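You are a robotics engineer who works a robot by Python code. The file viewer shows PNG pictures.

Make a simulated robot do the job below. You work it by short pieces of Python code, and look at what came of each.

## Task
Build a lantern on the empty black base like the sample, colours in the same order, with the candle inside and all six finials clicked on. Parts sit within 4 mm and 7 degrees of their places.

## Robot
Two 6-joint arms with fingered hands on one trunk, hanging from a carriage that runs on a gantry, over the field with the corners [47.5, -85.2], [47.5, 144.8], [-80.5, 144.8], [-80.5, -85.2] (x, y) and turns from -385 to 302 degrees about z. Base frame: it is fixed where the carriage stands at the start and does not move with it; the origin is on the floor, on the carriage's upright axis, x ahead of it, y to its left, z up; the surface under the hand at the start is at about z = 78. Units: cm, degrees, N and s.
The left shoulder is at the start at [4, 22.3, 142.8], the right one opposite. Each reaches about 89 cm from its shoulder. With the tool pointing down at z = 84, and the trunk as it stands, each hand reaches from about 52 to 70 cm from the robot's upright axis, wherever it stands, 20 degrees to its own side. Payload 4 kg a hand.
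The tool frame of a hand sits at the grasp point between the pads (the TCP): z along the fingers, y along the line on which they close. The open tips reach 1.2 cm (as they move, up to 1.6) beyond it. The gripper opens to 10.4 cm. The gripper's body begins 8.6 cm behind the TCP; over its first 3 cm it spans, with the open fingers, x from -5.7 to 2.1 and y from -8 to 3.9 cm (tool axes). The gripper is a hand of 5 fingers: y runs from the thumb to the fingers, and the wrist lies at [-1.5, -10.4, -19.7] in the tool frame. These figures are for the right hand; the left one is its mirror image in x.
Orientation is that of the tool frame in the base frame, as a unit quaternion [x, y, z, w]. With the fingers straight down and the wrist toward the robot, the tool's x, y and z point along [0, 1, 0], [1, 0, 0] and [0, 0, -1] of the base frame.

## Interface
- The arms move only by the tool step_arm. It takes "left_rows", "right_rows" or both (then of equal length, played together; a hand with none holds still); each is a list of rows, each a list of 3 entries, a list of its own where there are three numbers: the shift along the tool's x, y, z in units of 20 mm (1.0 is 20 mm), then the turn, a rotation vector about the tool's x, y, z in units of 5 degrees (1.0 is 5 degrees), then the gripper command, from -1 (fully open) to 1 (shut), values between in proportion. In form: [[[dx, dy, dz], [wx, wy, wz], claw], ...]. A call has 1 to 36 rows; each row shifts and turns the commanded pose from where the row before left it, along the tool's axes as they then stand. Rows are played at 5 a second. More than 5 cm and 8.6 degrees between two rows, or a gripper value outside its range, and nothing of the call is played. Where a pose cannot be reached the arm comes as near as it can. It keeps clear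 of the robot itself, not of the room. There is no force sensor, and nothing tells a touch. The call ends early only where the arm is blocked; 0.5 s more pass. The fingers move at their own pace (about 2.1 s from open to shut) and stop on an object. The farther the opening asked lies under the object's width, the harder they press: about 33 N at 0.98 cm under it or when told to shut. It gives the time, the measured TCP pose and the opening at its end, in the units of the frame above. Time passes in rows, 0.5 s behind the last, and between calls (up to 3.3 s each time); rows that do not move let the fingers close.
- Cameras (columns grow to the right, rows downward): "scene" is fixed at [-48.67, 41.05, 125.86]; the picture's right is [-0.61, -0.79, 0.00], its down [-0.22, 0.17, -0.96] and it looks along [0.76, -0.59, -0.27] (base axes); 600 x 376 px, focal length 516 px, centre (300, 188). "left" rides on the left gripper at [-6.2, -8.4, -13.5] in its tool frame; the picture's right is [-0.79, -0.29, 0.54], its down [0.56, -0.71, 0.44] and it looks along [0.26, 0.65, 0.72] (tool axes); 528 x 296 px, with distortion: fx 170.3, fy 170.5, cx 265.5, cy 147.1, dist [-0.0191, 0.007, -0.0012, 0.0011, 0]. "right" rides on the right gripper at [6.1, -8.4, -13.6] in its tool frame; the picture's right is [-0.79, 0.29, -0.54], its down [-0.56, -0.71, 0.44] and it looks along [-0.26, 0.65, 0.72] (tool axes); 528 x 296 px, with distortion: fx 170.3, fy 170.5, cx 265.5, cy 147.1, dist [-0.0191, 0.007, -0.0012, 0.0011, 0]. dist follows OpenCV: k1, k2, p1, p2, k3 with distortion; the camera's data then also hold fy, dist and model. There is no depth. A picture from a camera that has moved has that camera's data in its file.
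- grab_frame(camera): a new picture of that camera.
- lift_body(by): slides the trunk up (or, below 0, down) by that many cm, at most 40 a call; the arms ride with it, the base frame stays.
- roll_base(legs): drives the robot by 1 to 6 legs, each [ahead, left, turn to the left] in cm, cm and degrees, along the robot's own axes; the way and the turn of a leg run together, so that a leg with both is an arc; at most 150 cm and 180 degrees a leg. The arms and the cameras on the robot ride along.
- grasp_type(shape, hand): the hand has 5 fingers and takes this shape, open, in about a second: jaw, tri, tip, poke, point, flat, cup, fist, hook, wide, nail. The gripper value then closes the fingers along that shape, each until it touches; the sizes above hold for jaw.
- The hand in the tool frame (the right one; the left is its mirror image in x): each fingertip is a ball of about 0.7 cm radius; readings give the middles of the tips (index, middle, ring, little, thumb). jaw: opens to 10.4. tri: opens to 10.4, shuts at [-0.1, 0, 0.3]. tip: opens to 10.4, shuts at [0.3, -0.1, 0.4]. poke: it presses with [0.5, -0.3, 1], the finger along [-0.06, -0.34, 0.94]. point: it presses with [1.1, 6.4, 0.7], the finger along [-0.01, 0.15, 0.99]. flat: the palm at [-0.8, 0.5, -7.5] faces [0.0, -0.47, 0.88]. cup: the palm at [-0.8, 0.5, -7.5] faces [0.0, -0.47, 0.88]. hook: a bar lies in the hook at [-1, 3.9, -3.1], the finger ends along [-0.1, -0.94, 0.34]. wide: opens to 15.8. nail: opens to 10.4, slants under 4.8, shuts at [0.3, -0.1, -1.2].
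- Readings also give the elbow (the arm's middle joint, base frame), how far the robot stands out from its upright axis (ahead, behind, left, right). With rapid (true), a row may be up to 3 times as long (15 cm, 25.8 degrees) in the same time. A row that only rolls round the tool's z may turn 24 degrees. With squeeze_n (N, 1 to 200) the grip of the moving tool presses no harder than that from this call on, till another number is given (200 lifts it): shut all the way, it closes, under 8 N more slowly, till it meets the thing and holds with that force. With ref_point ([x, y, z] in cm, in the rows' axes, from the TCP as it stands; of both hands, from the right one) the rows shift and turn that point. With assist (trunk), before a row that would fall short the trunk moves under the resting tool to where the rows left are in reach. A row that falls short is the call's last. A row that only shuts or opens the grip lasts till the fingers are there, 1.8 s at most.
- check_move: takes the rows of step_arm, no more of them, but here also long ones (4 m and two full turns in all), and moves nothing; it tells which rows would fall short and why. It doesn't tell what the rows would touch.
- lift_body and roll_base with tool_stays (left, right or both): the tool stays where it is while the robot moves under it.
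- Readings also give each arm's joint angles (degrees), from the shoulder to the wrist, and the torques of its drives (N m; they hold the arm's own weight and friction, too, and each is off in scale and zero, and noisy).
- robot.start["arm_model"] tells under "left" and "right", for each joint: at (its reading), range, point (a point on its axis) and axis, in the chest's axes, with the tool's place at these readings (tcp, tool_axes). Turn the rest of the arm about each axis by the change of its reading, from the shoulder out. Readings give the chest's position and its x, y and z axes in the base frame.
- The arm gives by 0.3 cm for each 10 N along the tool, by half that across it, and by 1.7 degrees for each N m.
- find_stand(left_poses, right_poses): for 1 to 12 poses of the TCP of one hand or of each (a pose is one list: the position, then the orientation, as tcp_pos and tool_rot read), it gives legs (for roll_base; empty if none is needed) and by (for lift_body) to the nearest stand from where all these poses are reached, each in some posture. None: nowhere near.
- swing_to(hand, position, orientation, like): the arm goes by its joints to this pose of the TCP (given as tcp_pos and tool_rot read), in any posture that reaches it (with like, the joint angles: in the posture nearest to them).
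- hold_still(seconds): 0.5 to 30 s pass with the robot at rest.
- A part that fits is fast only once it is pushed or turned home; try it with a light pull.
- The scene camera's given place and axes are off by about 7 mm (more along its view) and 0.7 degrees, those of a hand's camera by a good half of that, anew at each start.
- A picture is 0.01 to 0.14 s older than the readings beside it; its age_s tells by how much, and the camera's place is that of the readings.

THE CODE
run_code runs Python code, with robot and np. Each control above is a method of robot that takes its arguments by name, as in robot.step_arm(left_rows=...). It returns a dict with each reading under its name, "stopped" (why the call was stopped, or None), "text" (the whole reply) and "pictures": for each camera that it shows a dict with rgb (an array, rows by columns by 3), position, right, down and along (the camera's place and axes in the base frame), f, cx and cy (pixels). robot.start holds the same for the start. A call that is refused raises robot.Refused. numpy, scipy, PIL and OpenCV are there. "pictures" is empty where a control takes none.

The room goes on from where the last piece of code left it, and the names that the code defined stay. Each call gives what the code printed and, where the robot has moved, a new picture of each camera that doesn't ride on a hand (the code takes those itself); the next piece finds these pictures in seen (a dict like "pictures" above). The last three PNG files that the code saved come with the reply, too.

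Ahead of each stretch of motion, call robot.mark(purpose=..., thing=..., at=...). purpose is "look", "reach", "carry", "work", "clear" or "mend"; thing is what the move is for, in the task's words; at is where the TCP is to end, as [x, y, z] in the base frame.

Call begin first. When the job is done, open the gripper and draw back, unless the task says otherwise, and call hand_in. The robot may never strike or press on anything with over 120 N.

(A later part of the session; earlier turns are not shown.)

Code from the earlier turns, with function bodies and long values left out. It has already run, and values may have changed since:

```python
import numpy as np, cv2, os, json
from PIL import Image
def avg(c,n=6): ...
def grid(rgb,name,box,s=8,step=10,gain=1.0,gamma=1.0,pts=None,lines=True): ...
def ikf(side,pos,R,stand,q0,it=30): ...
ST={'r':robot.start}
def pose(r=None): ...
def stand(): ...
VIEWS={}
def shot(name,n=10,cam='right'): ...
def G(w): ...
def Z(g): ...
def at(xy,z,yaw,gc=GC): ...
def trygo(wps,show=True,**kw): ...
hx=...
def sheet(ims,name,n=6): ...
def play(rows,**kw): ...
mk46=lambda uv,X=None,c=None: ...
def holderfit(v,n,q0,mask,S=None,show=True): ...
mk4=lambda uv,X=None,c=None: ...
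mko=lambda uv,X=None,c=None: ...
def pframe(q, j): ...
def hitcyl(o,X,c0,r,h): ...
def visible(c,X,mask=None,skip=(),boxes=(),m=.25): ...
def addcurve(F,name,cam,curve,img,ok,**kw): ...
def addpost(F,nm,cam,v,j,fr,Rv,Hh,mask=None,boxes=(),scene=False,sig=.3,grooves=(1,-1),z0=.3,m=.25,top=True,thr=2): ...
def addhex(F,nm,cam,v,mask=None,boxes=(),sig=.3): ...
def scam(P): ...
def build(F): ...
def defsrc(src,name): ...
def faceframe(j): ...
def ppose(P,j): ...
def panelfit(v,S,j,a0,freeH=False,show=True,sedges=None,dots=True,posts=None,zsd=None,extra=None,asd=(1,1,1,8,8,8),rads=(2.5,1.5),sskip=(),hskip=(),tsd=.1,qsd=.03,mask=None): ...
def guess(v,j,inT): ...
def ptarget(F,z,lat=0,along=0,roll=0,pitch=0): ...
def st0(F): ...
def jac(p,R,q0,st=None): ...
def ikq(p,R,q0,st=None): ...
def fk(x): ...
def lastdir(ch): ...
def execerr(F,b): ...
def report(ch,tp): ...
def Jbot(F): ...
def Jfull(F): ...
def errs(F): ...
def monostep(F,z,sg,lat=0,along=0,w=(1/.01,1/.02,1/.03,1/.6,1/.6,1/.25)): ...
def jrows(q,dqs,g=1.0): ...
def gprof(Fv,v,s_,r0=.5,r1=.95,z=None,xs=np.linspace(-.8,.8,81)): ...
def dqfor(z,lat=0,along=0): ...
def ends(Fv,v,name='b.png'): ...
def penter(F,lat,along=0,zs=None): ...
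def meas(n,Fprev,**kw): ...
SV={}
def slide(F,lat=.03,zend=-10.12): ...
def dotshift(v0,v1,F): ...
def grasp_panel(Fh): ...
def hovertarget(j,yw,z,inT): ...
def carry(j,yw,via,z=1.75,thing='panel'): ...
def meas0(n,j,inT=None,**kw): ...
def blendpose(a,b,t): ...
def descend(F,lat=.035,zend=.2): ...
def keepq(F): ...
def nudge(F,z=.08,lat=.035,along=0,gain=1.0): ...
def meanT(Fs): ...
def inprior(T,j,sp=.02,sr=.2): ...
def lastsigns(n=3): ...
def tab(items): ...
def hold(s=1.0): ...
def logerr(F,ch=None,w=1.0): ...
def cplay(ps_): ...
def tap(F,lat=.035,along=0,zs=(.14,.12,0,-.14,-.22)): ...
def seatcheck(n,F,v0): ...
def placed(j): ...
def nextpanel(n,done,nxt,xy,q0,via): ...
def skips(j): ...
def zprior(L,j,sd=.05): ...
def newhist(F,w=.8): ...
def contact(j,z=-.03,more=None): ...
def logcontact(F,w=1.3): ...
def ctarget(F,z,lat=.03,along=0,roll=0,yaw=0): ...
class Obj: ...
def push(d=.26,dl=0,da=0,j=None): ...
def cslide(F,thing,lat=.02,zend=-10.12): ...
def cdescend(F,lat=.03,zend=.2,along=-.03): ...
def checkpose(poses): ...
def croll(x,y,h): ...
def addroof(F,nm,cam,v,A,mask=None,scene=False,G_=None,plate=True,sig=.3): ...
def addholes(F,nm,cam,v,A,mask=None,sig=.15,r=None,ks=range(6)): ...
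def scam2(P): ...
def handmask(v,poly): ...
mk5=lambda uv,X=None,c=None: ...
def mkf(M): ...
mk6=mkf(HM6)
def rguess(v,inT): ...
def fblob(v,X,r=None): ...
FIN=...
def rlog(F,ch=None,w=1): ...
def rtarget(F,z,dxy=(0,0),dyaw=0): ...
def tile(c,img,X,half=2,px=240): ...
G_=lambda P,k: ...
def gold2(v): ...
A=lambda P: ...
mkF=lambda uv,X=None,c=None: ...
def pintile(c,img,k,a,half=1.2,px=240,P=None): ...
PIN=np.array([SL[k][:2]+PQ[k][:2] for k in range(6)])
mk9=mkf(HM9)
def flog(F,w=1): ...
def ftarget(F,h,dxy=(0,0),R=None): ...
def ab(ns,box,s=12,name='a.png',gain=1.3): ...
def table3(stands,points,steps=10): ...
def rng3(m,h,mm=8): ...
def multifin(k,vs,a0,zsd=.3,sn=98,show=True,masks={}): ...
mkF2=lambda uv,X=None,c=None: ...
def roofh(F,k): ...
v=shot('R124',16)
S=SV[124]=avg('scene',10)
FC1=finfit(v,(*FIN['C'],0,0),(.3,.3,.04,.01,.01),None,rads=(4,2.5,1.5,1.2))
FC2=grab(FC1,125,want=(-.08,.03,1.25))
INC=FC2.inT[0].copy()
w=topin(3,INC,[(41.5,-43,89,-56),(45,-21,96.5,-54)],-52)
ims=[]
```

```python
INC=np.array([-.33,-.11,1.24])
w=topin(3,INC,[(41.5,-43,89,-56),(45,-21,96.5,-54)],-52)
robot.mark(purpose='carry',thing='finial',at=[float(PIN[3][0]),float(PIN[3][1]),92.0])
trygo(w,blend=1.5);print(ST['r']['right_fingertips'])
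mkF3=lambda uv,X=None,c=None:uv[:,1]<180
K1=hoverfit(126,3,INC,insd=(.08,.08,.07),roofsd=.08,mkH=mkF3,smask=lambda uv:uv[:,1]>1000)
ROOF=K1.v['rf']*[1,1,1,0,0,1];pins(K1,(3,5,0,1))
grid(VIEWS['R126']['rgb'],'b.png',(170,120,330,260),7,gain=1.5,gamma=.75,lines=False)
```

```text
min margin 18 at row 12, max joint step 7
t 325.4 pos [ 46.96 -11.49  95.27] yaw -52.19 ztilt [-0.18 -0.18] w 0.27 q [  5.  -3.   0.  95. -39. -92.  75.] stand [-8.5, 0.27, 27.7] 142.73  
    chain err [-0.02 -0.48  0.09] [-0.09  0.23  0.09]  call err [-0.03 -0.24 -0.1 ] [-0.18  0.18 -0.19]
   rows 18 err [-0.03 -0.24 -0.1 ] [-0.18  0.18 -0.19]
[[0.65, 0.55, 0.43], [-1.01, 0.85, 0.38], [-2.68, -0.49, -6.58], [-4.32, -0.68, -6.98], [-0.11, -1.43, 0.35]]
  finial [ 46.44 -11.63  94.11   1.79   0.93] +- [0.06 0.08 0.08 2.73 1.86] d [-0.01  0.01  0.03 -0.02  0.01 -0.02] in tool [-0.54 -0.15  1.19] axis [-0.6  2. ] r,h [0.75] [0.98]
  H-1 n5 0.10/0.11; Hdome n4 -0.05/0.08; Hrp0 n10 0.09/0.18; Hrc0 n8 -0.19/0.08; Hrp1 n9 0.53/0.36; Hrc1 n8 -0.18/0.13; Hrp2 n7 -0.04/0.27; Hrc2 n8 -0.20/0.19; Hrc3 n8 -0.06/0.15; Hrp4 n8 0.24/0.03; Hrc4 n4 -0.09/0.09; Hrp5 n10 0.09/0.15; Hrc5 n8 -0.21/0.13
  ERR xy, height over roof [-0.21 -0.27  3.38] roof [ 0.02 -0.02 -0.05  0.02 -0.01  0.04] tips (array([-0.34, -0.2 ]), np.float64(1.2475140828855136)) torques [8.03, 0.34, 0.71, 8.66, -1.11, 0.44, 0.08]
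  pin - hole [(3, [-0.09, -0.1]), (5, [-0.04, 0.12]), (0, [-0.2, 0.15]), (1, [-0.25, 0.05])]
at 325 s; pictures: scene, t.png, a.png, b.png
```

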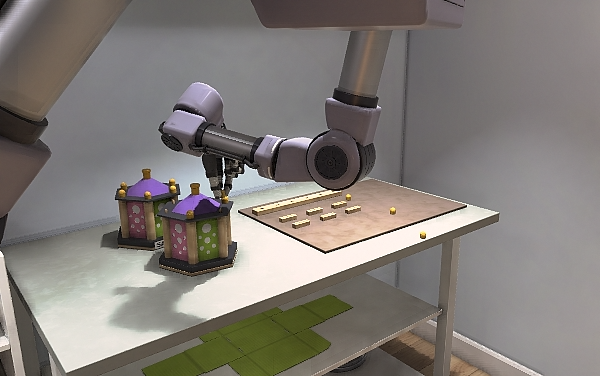

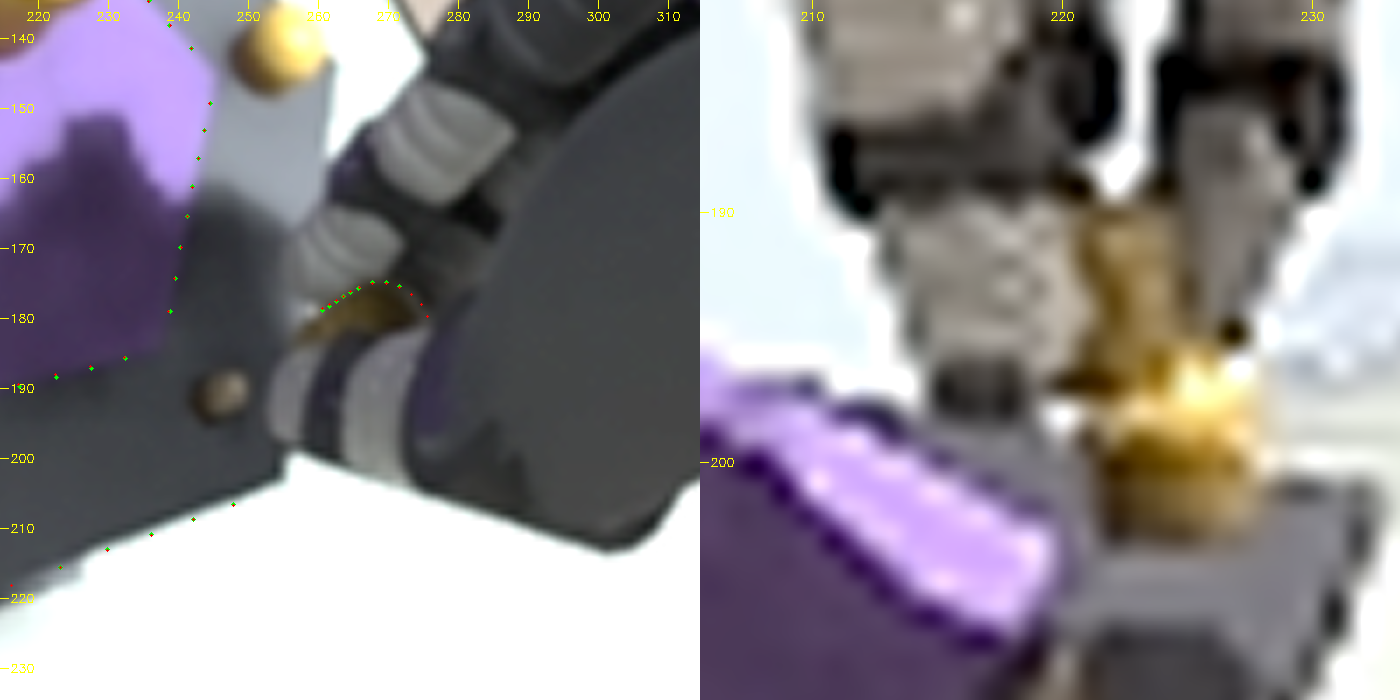

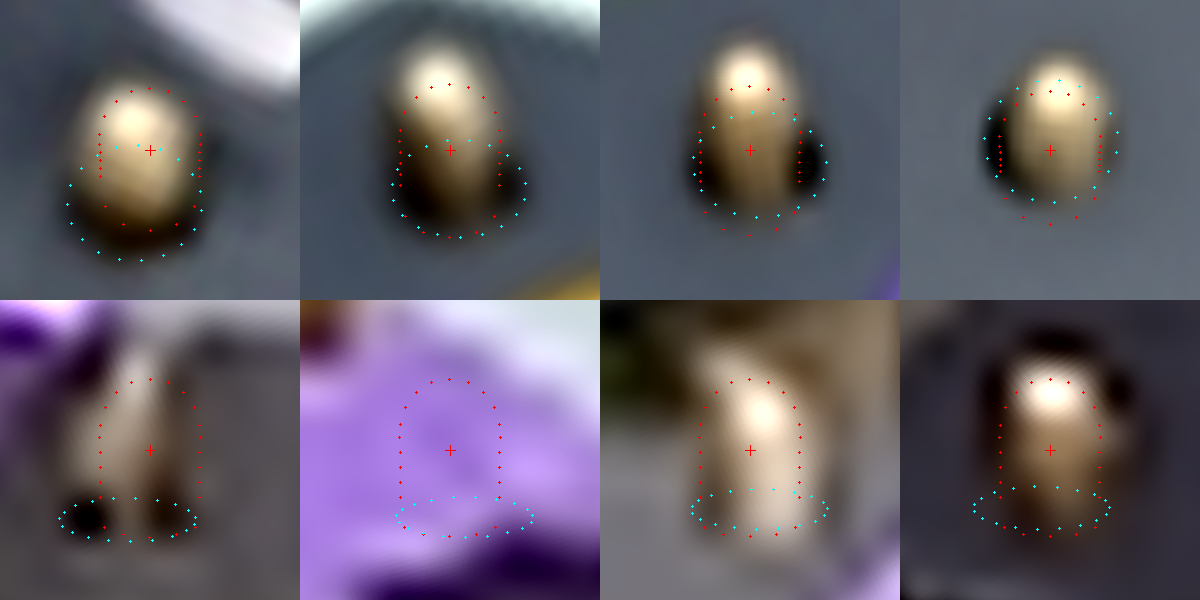

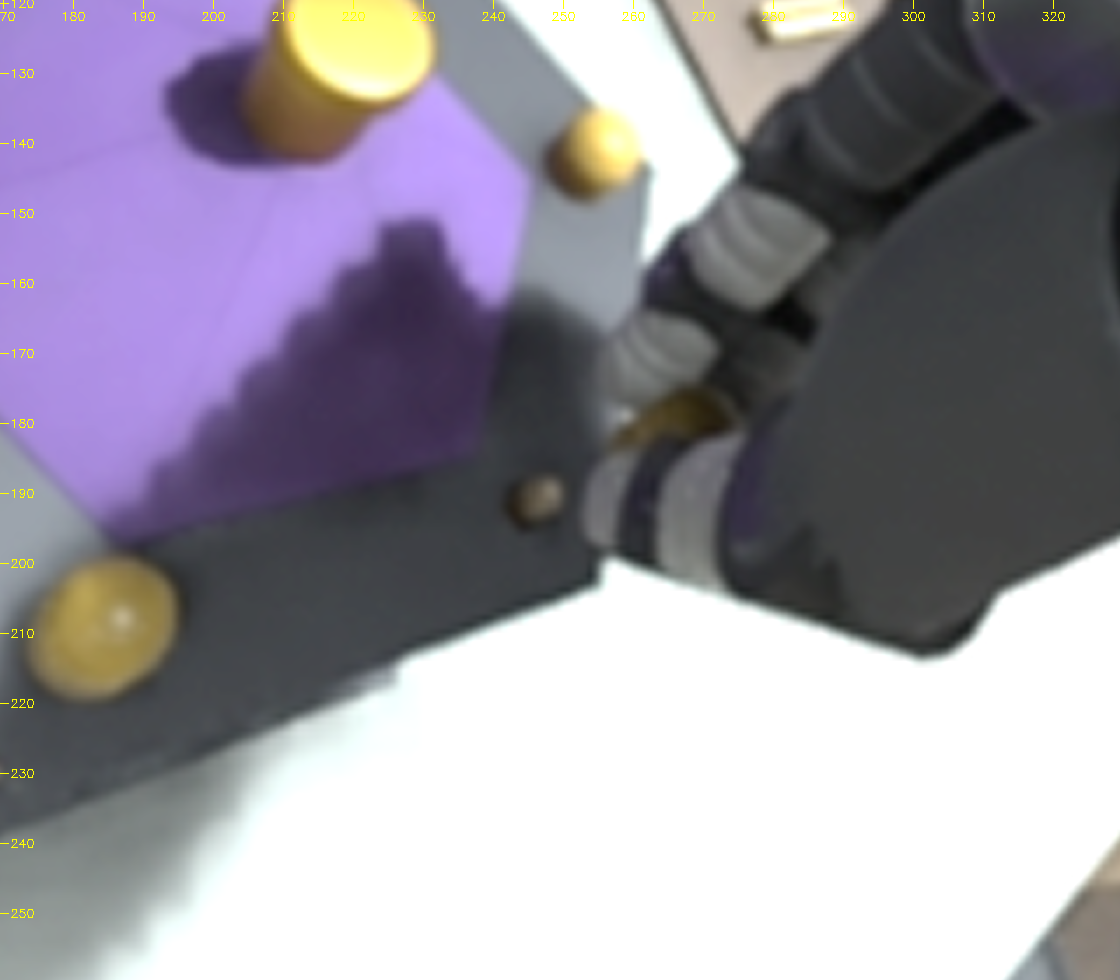

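```python
ROOF[2]=90.72;PIN[3]+=[.09,.07]
K1.inT=(np.array([-.48,-.21,1.2]),K1.inT[1]);K1.v['a'][:3]=K1.c['tp']+K1.c['tR']@K1.inT[0];print(K1.v['a'][:2]-PIN[3])
FH=[];flog(K1);FH.append((FH[0][0]+[0,.1,0],.5))
cplay([ftarget(K1,h) for h in (3.0,2.3,1.7,1.3,1.0,.78,.68)]);print(ST['r']['right_fingertips'])
K2=hoverfit(127,3,K1.inT[0],insd=(.06,.06,.1),mkH=mkF3,smask=lambda uv:uv[:,1]>1000);flog(K2)
```

```text
[-0.29 -0.25]
  finial - chain [-0.02 -0.4   0.11]
t 327.1 pos [ 47.25 -11.14  92.45] yaw -52.19 ztilt [-0.18 -0.18] w 0.27 q [  5.  -2.   0.  90. -39. -88.  79.] stand [-8.5, 0.27, 27.7] 142.73  
    chain err [-0.02 -0.34 -0.04] [-0.09  0.23  0.09]  call err [ 0.01  0.14 -0.12] [0. 0. 0.]
[[0.65, 0.55, 0.43], [-1.01, 0.85, 0.38], [-2.68, -0.49, -6.58], [-4.32, -0.68, -6.98], [-0.11, -1.43, 0.35]]
  finial [ 46.79 -11.36  91.42   1.49  -0.78] +- [0.04 0.06 0.08 2.75 1.76] d [ 0.02 -0.    0.08  0.03  0.01 -0.04] in tool [-0.53 -0.2   1.11] axis [-1.8  0.7] r,h [0.76] [0.98]
  H-1 n5 0.05/0.11; Hdome n4 -0.05/0.05; Hrp0 n10 0.09/0.07; Hrc0 n8 -0.14/0.10; Hrp1 n9 0.59/0.56; Hrc1 n8 -0.20/0.16; Hrp2 n4 0.01/0.06; Hrc2 n8 -0.23/0.27; Hrp4 n6 0.19/0.04; Hrc4 n3 -0.13/0.05; Hrp5 n10 0.11/0.08; Hrc5 n8 -0.23/0.12
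  ERR xy, height over roof [ 0.04 -0.06  0.7 ] roof [-0.    0.   -0.01 -0.02 -0.02  0.06] tips (array([-0.34, -0.2 ]), np.float64(1.2475140828855136)) torques [7.8, 0.35, 0.52, 8.94, -1.24, 0.41, 0.05]
  finial - chain [ 0.05 -0.39  0.04]
at 327 s; pictures: scene, t.png
```

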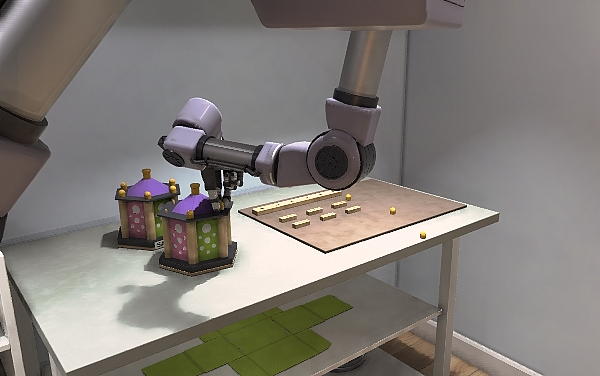

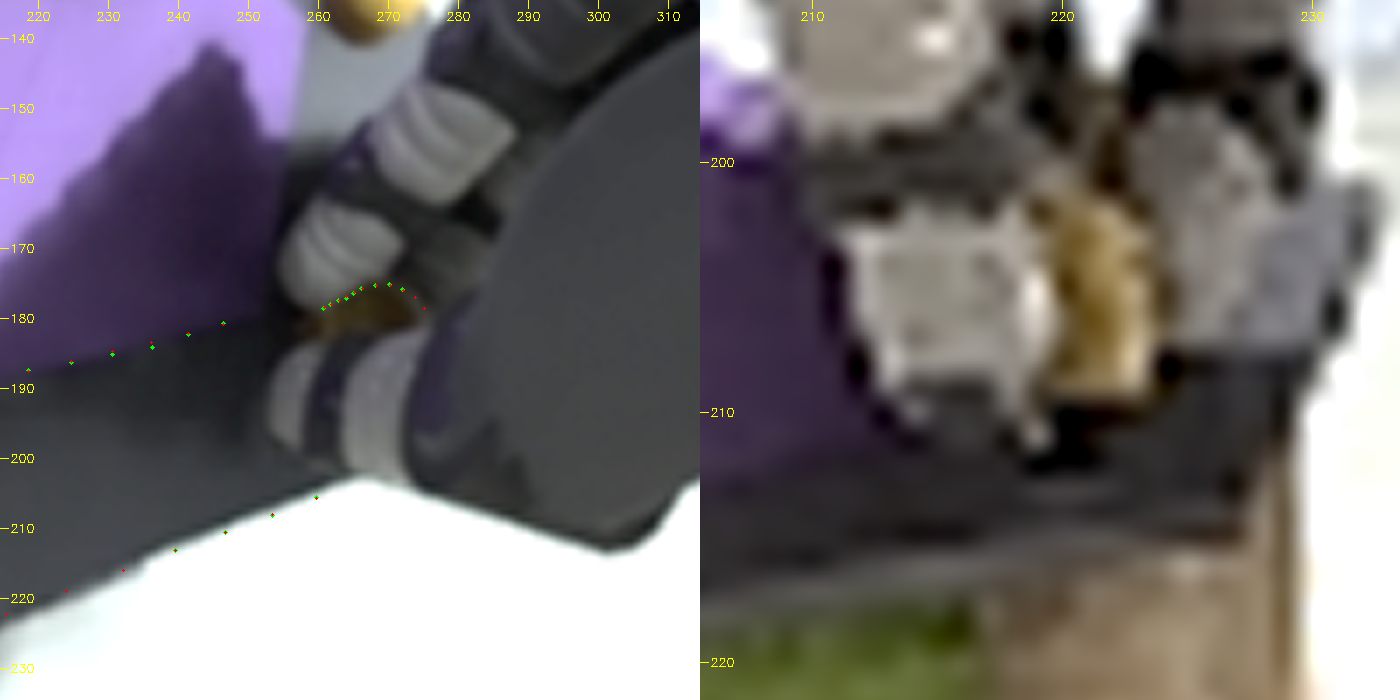

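```python
robot.mark(purpose='work',thing='finial',at=list(map(float,ftarget(K2,0)[0])))
cplay([ftarget(K2,h,(-.03,-.02)) for h in (.45,.15,-.12,-.35,-.5,-.52)]);print(ST['r']['right_fingertips'])
K3=hoverfit(128,3,K2.inT[0],insd=(.05,.05,.2),mkH=mkF3,smask=lambda uv:uv[:,1]>1000,roofsd=.06)
```

```text
t 328.5 pos [ 47.49 -11.15  91.78] yaw -52.08 ztilt [ 0.33 -0.25] w 0.39 q [  5.  -2.   0.  89. -39. -87.  80.] stand [-8.5, 0.26, 27.7] 142.74  
    chain err [ 0.25 -0.38  0.55] [-0.16 -0.28  0.2 ]  call err [ 0.28 -0.04  0.59] [-0.07 -0.51  0.11]
[[0.63, 0.54, 0.26], [-1.02, 0.74, 0.42], [-2.68, -0.49, -6.58], [-4.32, -0.68, -6.98], [-0.11, -1.43, 0.35]]
  finial [ 47.01 -11.47  90.58   0.05  -2.84] +- [0.05 0.07 0.19 2.98 1.87] d [ 0.02 -0.09 -0.16  0.01  0.02 -0.17] in tool [-0.55 -0.21  1.08] axis [-2.2 -1.4] r,h [0.76] [0.97]
  H-1 n5 0.06/0.17; Hdome n1 -0.13/0.00; Hrp1 n10 -0.00/0.30; Hrp2 n6 -0.08/0.40; Hrp5 n10 0.23/0.22; Hrc5 n8 -0.35/0.24
  ERR xy, height over roof [ 0.26 -0.17 -0.14] roof [-0.01  0.06  0.12 -0.03  0.02  0.22] tips (array([-0.3 , -0.23]), np.float64(1.2108754096962204)) torques [4.98, -1.13, 0.51, 3.94, 0.55, 0.46, -0.11]
at 329 s; pictures: scene, t.png
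```

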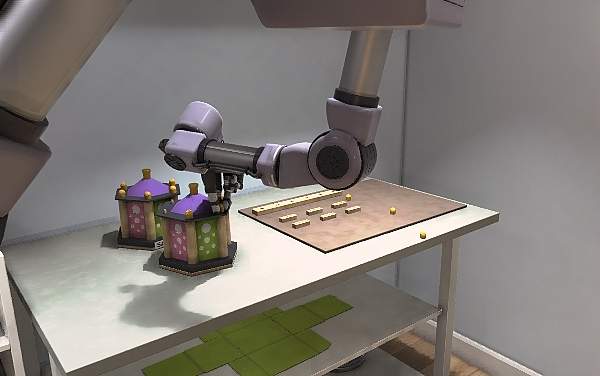

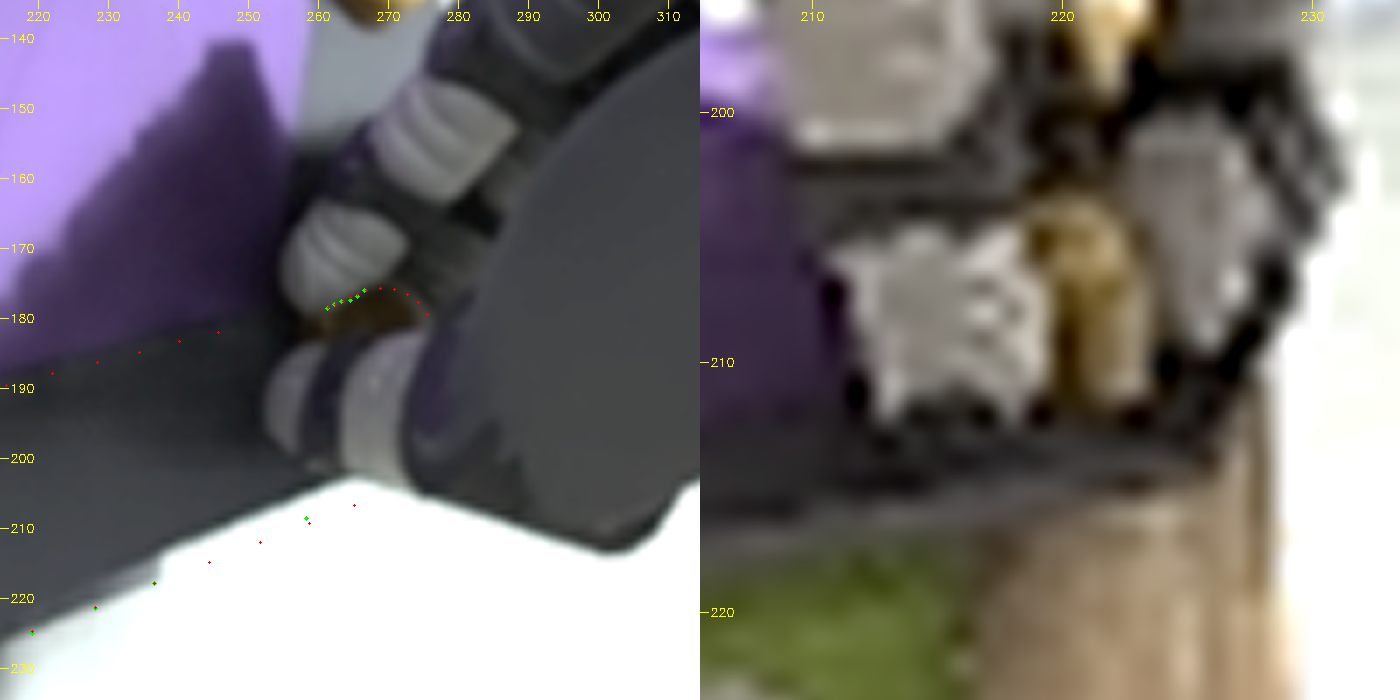

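```python
ab([127,128],(150,175,240,280),s=8)
ims=[]
for n in (127,128):
    grid(VIEWS['R%d'%n]['rgb'],'b.png',(150,80,300,250),5,gain=1.6,gamma=.75,lines=False);ims.append(np.array(Image.open('b.png')))
sheet(ims,'b.png',2)
v=VIEWS['R128'];Rx=rooffit(v,ROOF+[.25,0,0,0,0,0],(.6,.6,.5,4,4,3),mk9,holes=(),rads=(5,3,2,1.2),S=SV[128],skip=('Sp1','Sp2','Sp3','Sc3','Sp4'))
```

```text
a [53.488 -8.539 90.744 -0.167 -0.03  22.136] +- [0.06 0.04 0.03 0.18 0.18 0.18]
  d [-0.018 -0.079  0.031 -0.024  0.042 -0.013] +- [0.06 0.04 0.04 0.12 0.11 0.12]
  ds [ 0.     0.02  -0.034] +- [0.01 0.01 0.01]
  Rp [8.985] +- [0.01]
  Rc [5.772] +- [0.01]
  th [0.446] +- [0.01]
  Hp0 n8 -0.10/0.13; Hc0 n8 -0.01/0.12; Hp1 n10 0.28/0.48; Hc1 n8 -0.18/0.09; Hp2 n5 -0.15/0.09; Hc2 n8 -0.19/0.47; Hp4 n6 0.10/0.16; Hp5 n10 0.05/0.11; Hc5 n8 -0.09/0.11; Sp0 n10 -0.04/0.31; Sc0 n8 0.07/0.04; Sc1 n8 0.07/0.42; Sc2 n7 0.13/0.20; Sp5 n3 0.07/0.09
  holes [] []
  roof [53.49 -8.54 90.74 -0.17 -0.03 22.14] in tool [6.39 1.5  1.13] axis [0.16 0.17]
at 329 s; pictures: a.png, b.png
```

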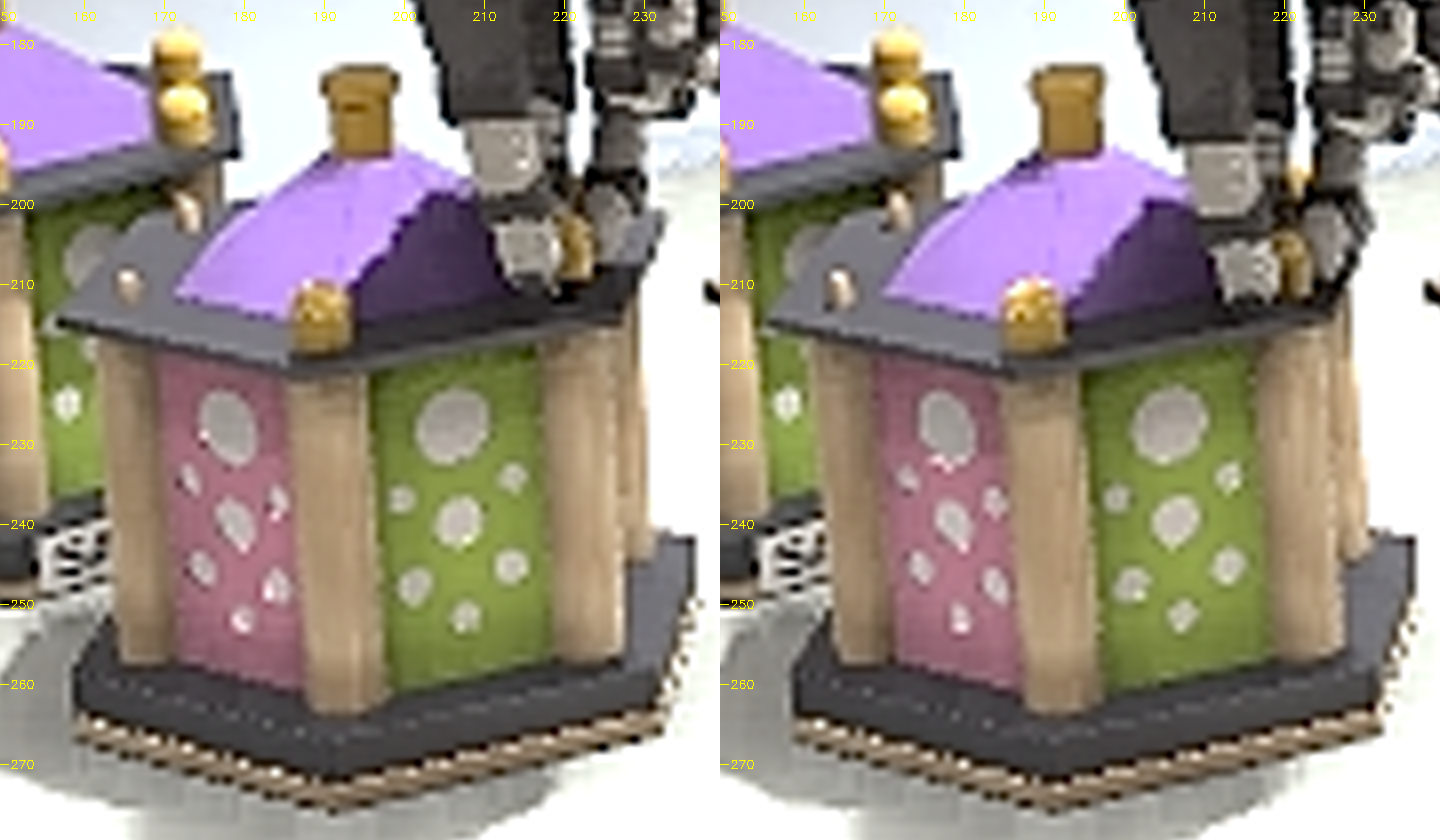

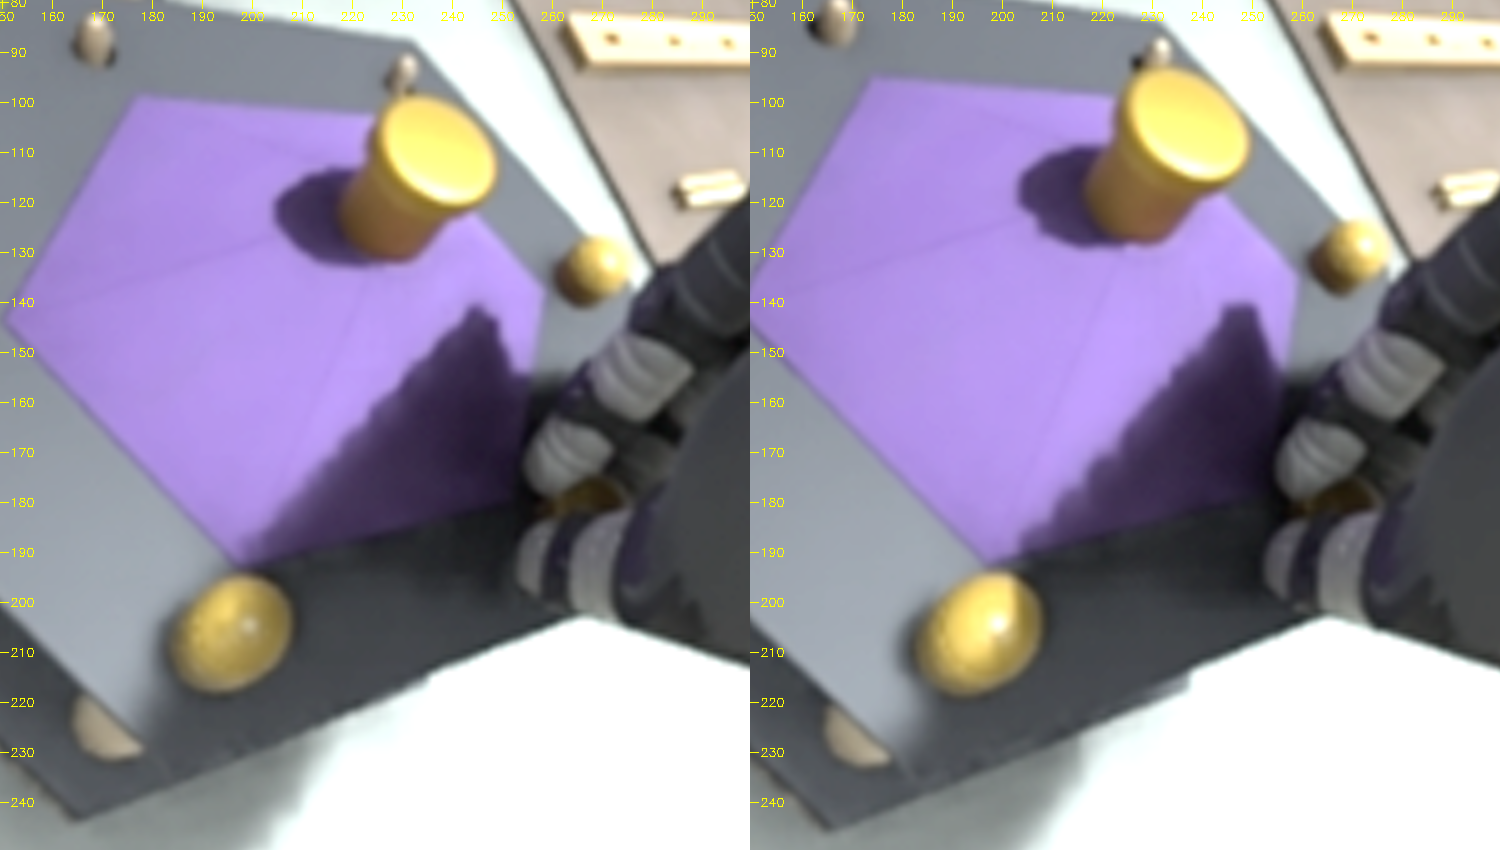

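```python
robot.mark(purpose='work',thing='finial',at=list(map(float,ftarget(K2,.3)[0])))
cplay([ftarget(K2,h,(-.12*t,-.08*t)) for h,t in ((-.2,.5),(.05,1),(.25,1),(.3,1))]);print(ST['r']['right_fingertips'],ST['r']['right_joint torques'])
v=shot('R129',16);SV[129]=avg('scene',10)
Rx=rooffit(v,ROOF,(.6,.6,.5,4,4,3),mk9,holes=(),rads=(5,3,2,1.2),S=SV[129],skip=('Sp1','Sp2','Sp3','Sc3','Sp4'))
print('hole',rW(Rx.v['a'],hx(6.984,3)[None])[0],'finial',Rx.c['tp']+Rx.c['tR']@K2.inT[0])
ab([128,129],(195,185,245,270),s=12)
```

```text
t 329.5 pos [ 47.21 -11.18  92.08] yaw -51.93 ztilt [-0.36 -0.  ] w 0.39 q [  5.  -2.   0.  90. -39. -87.  79.] stand [-8.5, 0.27, 27.7] 142.72  
    chain err [ 0.06 -0.35  0.03] [0.09 0.41 0.35]  call err [-0.19  0.03 -0.52] [0.25 0.69 0.14]
[[0.6, 0.59, 0.43], [-1.02, 0.74, 0.42], [-2.68, -0.49, -6.58], [-4.32, -0.68, -6.98], [-0.04, -1.43, 0.3]] [7.37, 1.28, 0.56, 9.21, -1.14, 0.11, -0.02]
  a [53.275 -8.698 90.736  0.052  0.303 21.248] +- [0.06 0.04 0.03 0.17 0.17 0.17]
  d [ 0.001 -0.027  0.03  -0.031  0.014  0.   ] +- [0.06 0.04 0.04 0.12 0.11 0.12]
  ds [-0.     0.018 -0.034] +- [0.01 0.01 0.01]
  Rp [8.985] +- [0.01]
  Rc [5.772] +- [0.01]
  th [0.446] +- [0.01]
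  Hp0 n10 -0.07/0.12; Hc0 n8 -0.02/0.07; Hp1 n10 0.41/0.35; Hc1 n8 -0.19/0.08; Hp2 n5 -0.16/0.08; Hc2 n8 0.01/0.35; Hp4 n6 0.07/0.12; Hc4 n3 -0.03/0.02; Hp5 n10 0.04/0.07; Hc5 n8 -0.05/0.15; Sp0 n10 0.04/0.26; Sc0 n8 0.02/0.02; Sc1 n8 -0.09/0.32; Sc2 n7 0.14/0.25; Sp5 n4 -0.16/0.43
  holes [] []
  roof [53.27 -8.7  90.74  0.05  0.3  21.25] in tool [6.37 1.74 1.38] axis [-0.12  0.11]
hole [ 46.77 -11.23  90.77] finial [ 46.66 -11.43  91.04]
at 330 s; pictures: scene, a.png
```

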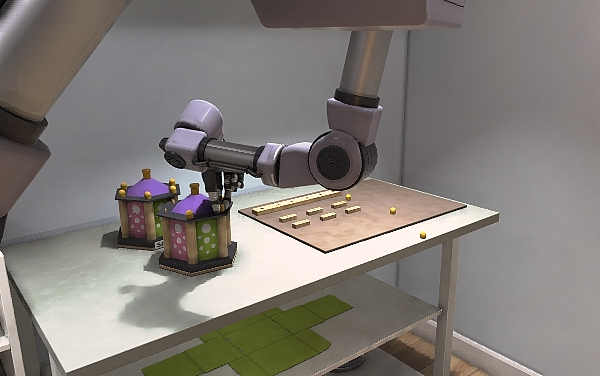

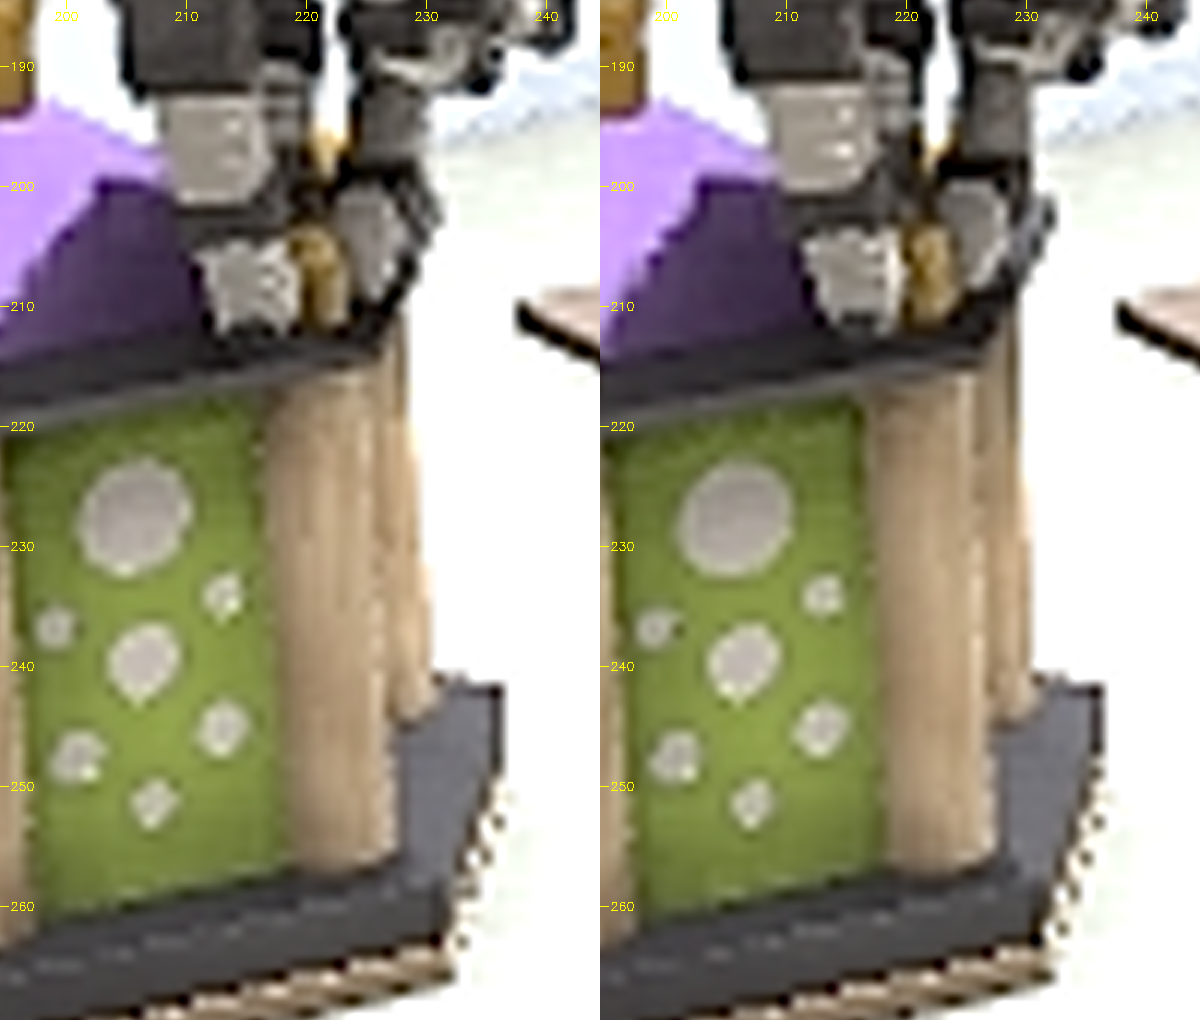

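```python
robot.mark(purpose='mend',thing='finial',at=list(map(float,pose()[0]+[-.44,-.03,.15])))
play([Z(G(2.7)),[[-.37/2,-.25/2,-.15/2],[0,0,0],G(2.7)]])
v=shot('R130',16);S=SV[130]=avg('scene',10)
Ry=rooffit(v,Rx.v['a'],(.3,.3,.1,.3,.3,2),mk6,holes=(),rads=(2,1.5,1.2),S=S,skip=('Sp1','Sp2','Sp3','Sc3','Sp4'),show=False)
print('hole',rW(Ry.v['a'],hx(6.984,3)[None])[0])
K4=finfit(v,(46.73,-11.3,90.8,0,0),(.08,.08,.3,1,1),S,smask=lambda uv:uv[:,0]>220)
```

```text
t 331.5 pos [ 46.7  -11.11  92.29] yaw -51.93 ztilt [-0.36 -0.  ] w 2.93 q [  4.  -3.   0.  91. -39. -88.  78.] stand [-8.5, 0.27, 27.7] 142.73  
    chain err [-0.   -0.25  0.09] [0.09 0.41 0.35]  call err [-0.07  0.1   0.06] [0. 0. 0.]
  roof [53.26 -8.65 90.72  0.1   0.23 21.02] in tool [6.76 2.01 1.58] axis [-0.07  0.16]
hole [ 46.74 -11.15  90.75]
  finial [ 46.71 -11.25  90.79  -0.49   0.91] +- [0.05 0.05 0.07 0.97 0.81] d [ 0.02 -0.06  0.04  0.   -0.01  0.  ] in tool [-0.04  0.01  1.54] axis [0.9 0.1] r,h [0.78] [0.95]
  H-1 n5 -0.06/0.18; H1 n5 -0.21/0.08; Hfoot n8 0.08/0.14; Hdome n12 0.05/0.16; S1 n3 -0.03/0.05; Sfoot n2 0.20/0.00; Sdome n3 -0.05/0.08
at 331 s; pictures: scene, t.png
```

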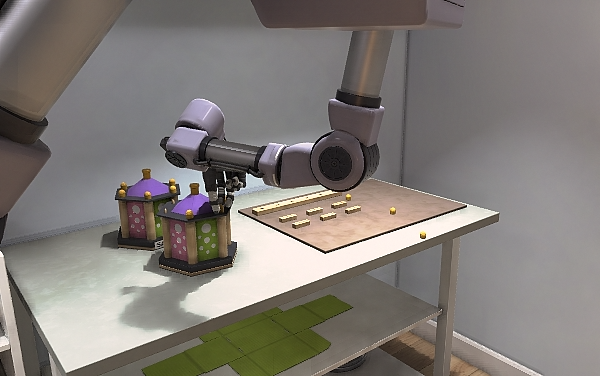

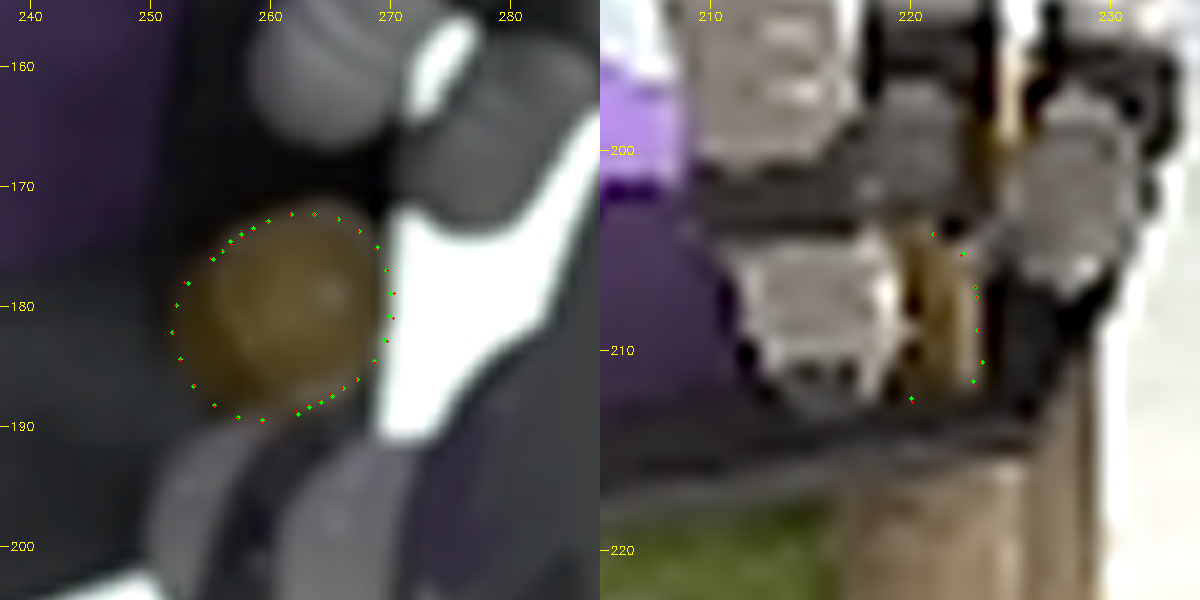

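```python
robot.mark(purpose='mend',thing='finial',at=list(map(float,pose()[0]+[0,0,.5])))
d=K4.inT[0]-[-.06,.02,1.42]
r=play([[(d/2).tolist(),[0,0,0],G(2.4)],Z(1.0),[[0,0,-.15],[0,0,0],1.0],[[0,0,-.17],[0,0,0],1.0]],squeeze_n=12);print(r['right_fingertips'])
ROOF=np.array([53.26,-8.67,90.72,0,0,21.1]);PIN[3]=[46.72,-11.27]
K5=hoverfit(131,3,np.array([-.06,.02,1.42]),insd=(.08,.08,.08),mkH=mkF3,smask=lambda uv:uv[:,0]>220.5,roofsd=.06)
```

```text
t 333.5 pos [ 46.83 -11.16  92.95] yaw -51.93 ztilt [-0.36 -0.  ] w 1.01 q [  4.  -3.   0.  92. -39. -89.  78.] stand [-8.5, 0.27, 27.7] 142.73  
    chain err [ 0.12 -0.33  0.23] [0.09 0.41 0.35]  call err [ 0.12 -0.07  0.14] [0. 0. 0.]
[[0.74, 1.23, 0.37], [-1.01, 0.8, 0.3], [-2.65, -0.69, -6.13], [-4.27, -0.94, -6.71], [-0.01, -1.18, 0.24]]
  finial [ 46.67 -11.28  91.42  -0.58   2.59] +- [0.05 0.06 0.07 2.61 1.76] d [-0.1  -0.07 -0.02  0.    0.   -0.02] in tool [-0.04  0.01  1.49] axis [2.1 1. ] r,h [0.76] [0.96]
  H-1 n5 0.02/0.12; Hdome n8 0.00/0.07; S1 n3 -0.05/0.19; Sdome n3 -0.04/0.34; Hrp0 n8 -0.01/0.12; Hrc0 n8 -0.16/0.11; Hrp1 n9 0.67/0.23; Hrc1 n8 -0.27/0.11; Hrp2 n4 -0.19/0.17; Hrc2 n8 -0.15/0.21; Hrc3 n7 -0.09/0.33; Hrp4 n8 0.18/0.07; Hrc4 n4 -0.22/0.05; Hrp5 n10 0.13/0.20; Hrc5 n7 -0.16/0.15
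  ERR xy, height over roof [-0.05 -0.01  0.7 ] roof [ 0.05  0.02  0.   -0.    0.    0.02] tips (array([0.09, 0.11]), np.float64(1.295152204327791)) torques [8.01, 0.81, 0.62, 8.84, -1.09, 0.31, 0.0]
at 333 s; pictures: scene, t.png
```

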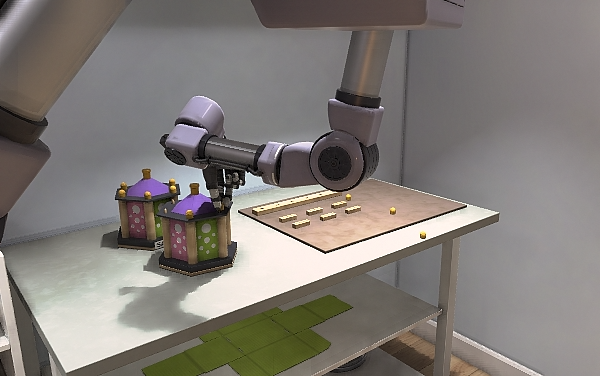

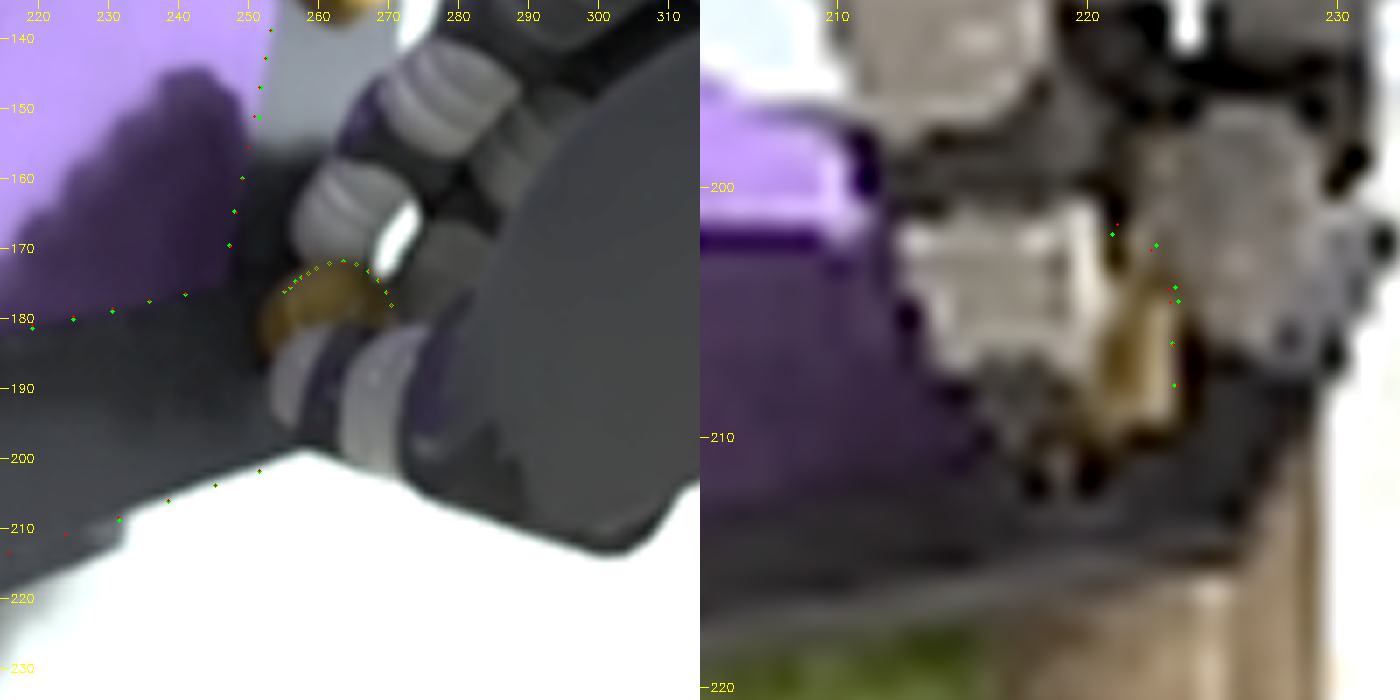

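```python
FH=[];flog(K5);FH.append((FH[0][0]+[0,0,-.1],.7))
defsrc('''
def press(F,give=(.35,.1),depth=.5,dxy=(0,0)):
    robot.mark(purpose='work',thing='finial',at=list(map(float,ftarget(F,0)[0])))
    cplay([ftarget(F,h,np.array(dxy)+np.array(give)*min(h,0)) for h in (.4,.12,-.12,-.33,-depth+.03,-depth)]);print(ST['r']['right_fingertips'],ST['r']['right_joint torques'])

def pull(F,dxy=(0,0),h=.33,give=(.35,.1)):
    robot.mark(purpose='work',thing='finial',at=list(map(float,ftarget(F,h)[0])))
    cplay([ftarget(F,z,np.array(dxy)+np.array(give)*min(z,0)) for z in (-.2,.08,h-.04,h)]);print(ST['r']['right_fingertips'],ST['r']['right_joint torques'])

def state(n,F,skip=('Sp1','Sp2'),mask=None):
    v=shot('R%d'%n,16);SV[n]=avg('scene',12)
    Rx=rooffit(v,ROOF,(.6,.6,.5,4,4,3),mask or mk9,holes=(),rads=(5,3,2,1.2),S=SV[n],skip=skip,show=False)
    print('  hole',rW(Rx.v['a'],hx(6.984,F.j)[None])[0].round(2),'finial',(Rx.c['tp']+Rx.c['tR']@F.inT[0]).round(2));return Rx
''','press')
press(K5,give=(.38,0),dxy=(-.03,-.03));sk3=('Sp1','Sp2','Sp3','Sc3','Sp4')
Rx=state(132,K5,sk3)
grid(VIEWS['R132']['rgb'],'b.png',(225,140,305,220),9,gain=1.8,gamma=.75,lines=False)
```

```text
finial - chain [-0.02 -0.41  0.19]
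t 335.0 pos [ 46.68 -11.22  92.07] yaw -51.83 ztilt [ 0.15 -0.07] w 0.92 q [  4.  -3.   0.  91. -39. -87.  79.] stand [-8.5, 0.27, 27.7] 142.73  
    chain err [ 0.14 -0.37  0.51] [ 0.02 -0.1   0.45]  call err [ 0.03 -0.04  0.28] [-0.07 -0.51  0.11]
[[0.74, 1.23, 0.37], [-0.99, 0.68, 0.32], [-2.74, -0.38, -6.54], [-4.27, -0.68, -7.11], [-0.01, -1.18, 0.24]] [5.27, 0.05, 0.56, 4.98, -0.14, -0.13, 0.01]
  roof [53.29 -8.68 90.73  0.16  0.05 21.22] in tool [6.82 1.99 1.33] axis [-0.1   0.26]
  hole [ 46.78 -11.2   90.73] finial [ 46.68 -11.36  90.57]
at 335 s; pictures: scene, b.png
```

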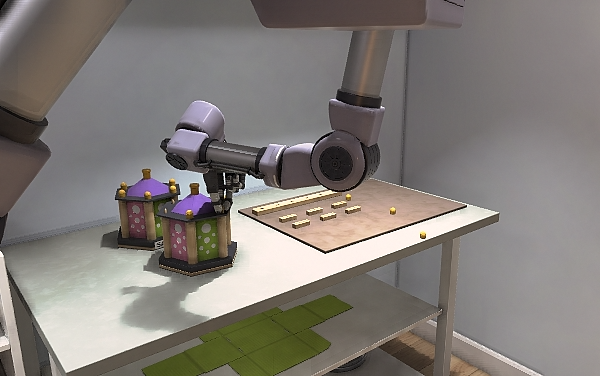

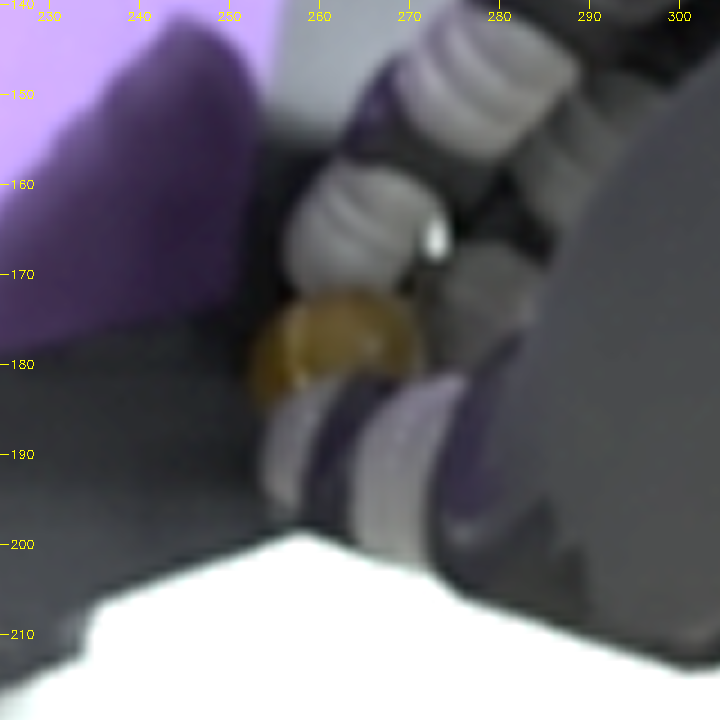

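```python
K5.inT=(np.array([-.0,0,1.36]),K5.inT[1])
pull(K5,dxy=(-.03,-.0),give=(.38,0),h=.3);Rx=state(133,K5,sk3)
ab([132,133],(195,185,245,270),s=12)
```

```text
t 336.1 pos [ 46.72 -11.23  92.3 ] yaw -51.72 ztilt [-0.11 -0.04] w 0.85 q [  4.  -3.   0.  91. -39. -88.  78.] stand [-8.5, 0.27, 27.7] 142.72  
    chain err [ 0.01 -0.37  0.07] [0.06 0.15 0.56]  call err [-0.13 -0.01 -0.44] [0.03 0.25 0.11]
[[0.6, 1.2, 0.4], [-1.01, 0.63, 0.37], [-2.74, -0.38, -6.54], [-4.27, -0.68, -7.11], [-0.01, -1.18, 0.24]] [7.64, 0.57, 0.61, 9.31, -1.3, 0.2, 0.04]
  roof [53.35 -8.7  90.75 -0.27  0.24 21.22] in tool [6.82 2.02 1.5 ] axis [ 0.12 -0.14]
  hole [ 46.84 -11.22  90.79] finial [ 46.74 -11.32  90.92]
at 336 s; pictures: scene, a.png
```

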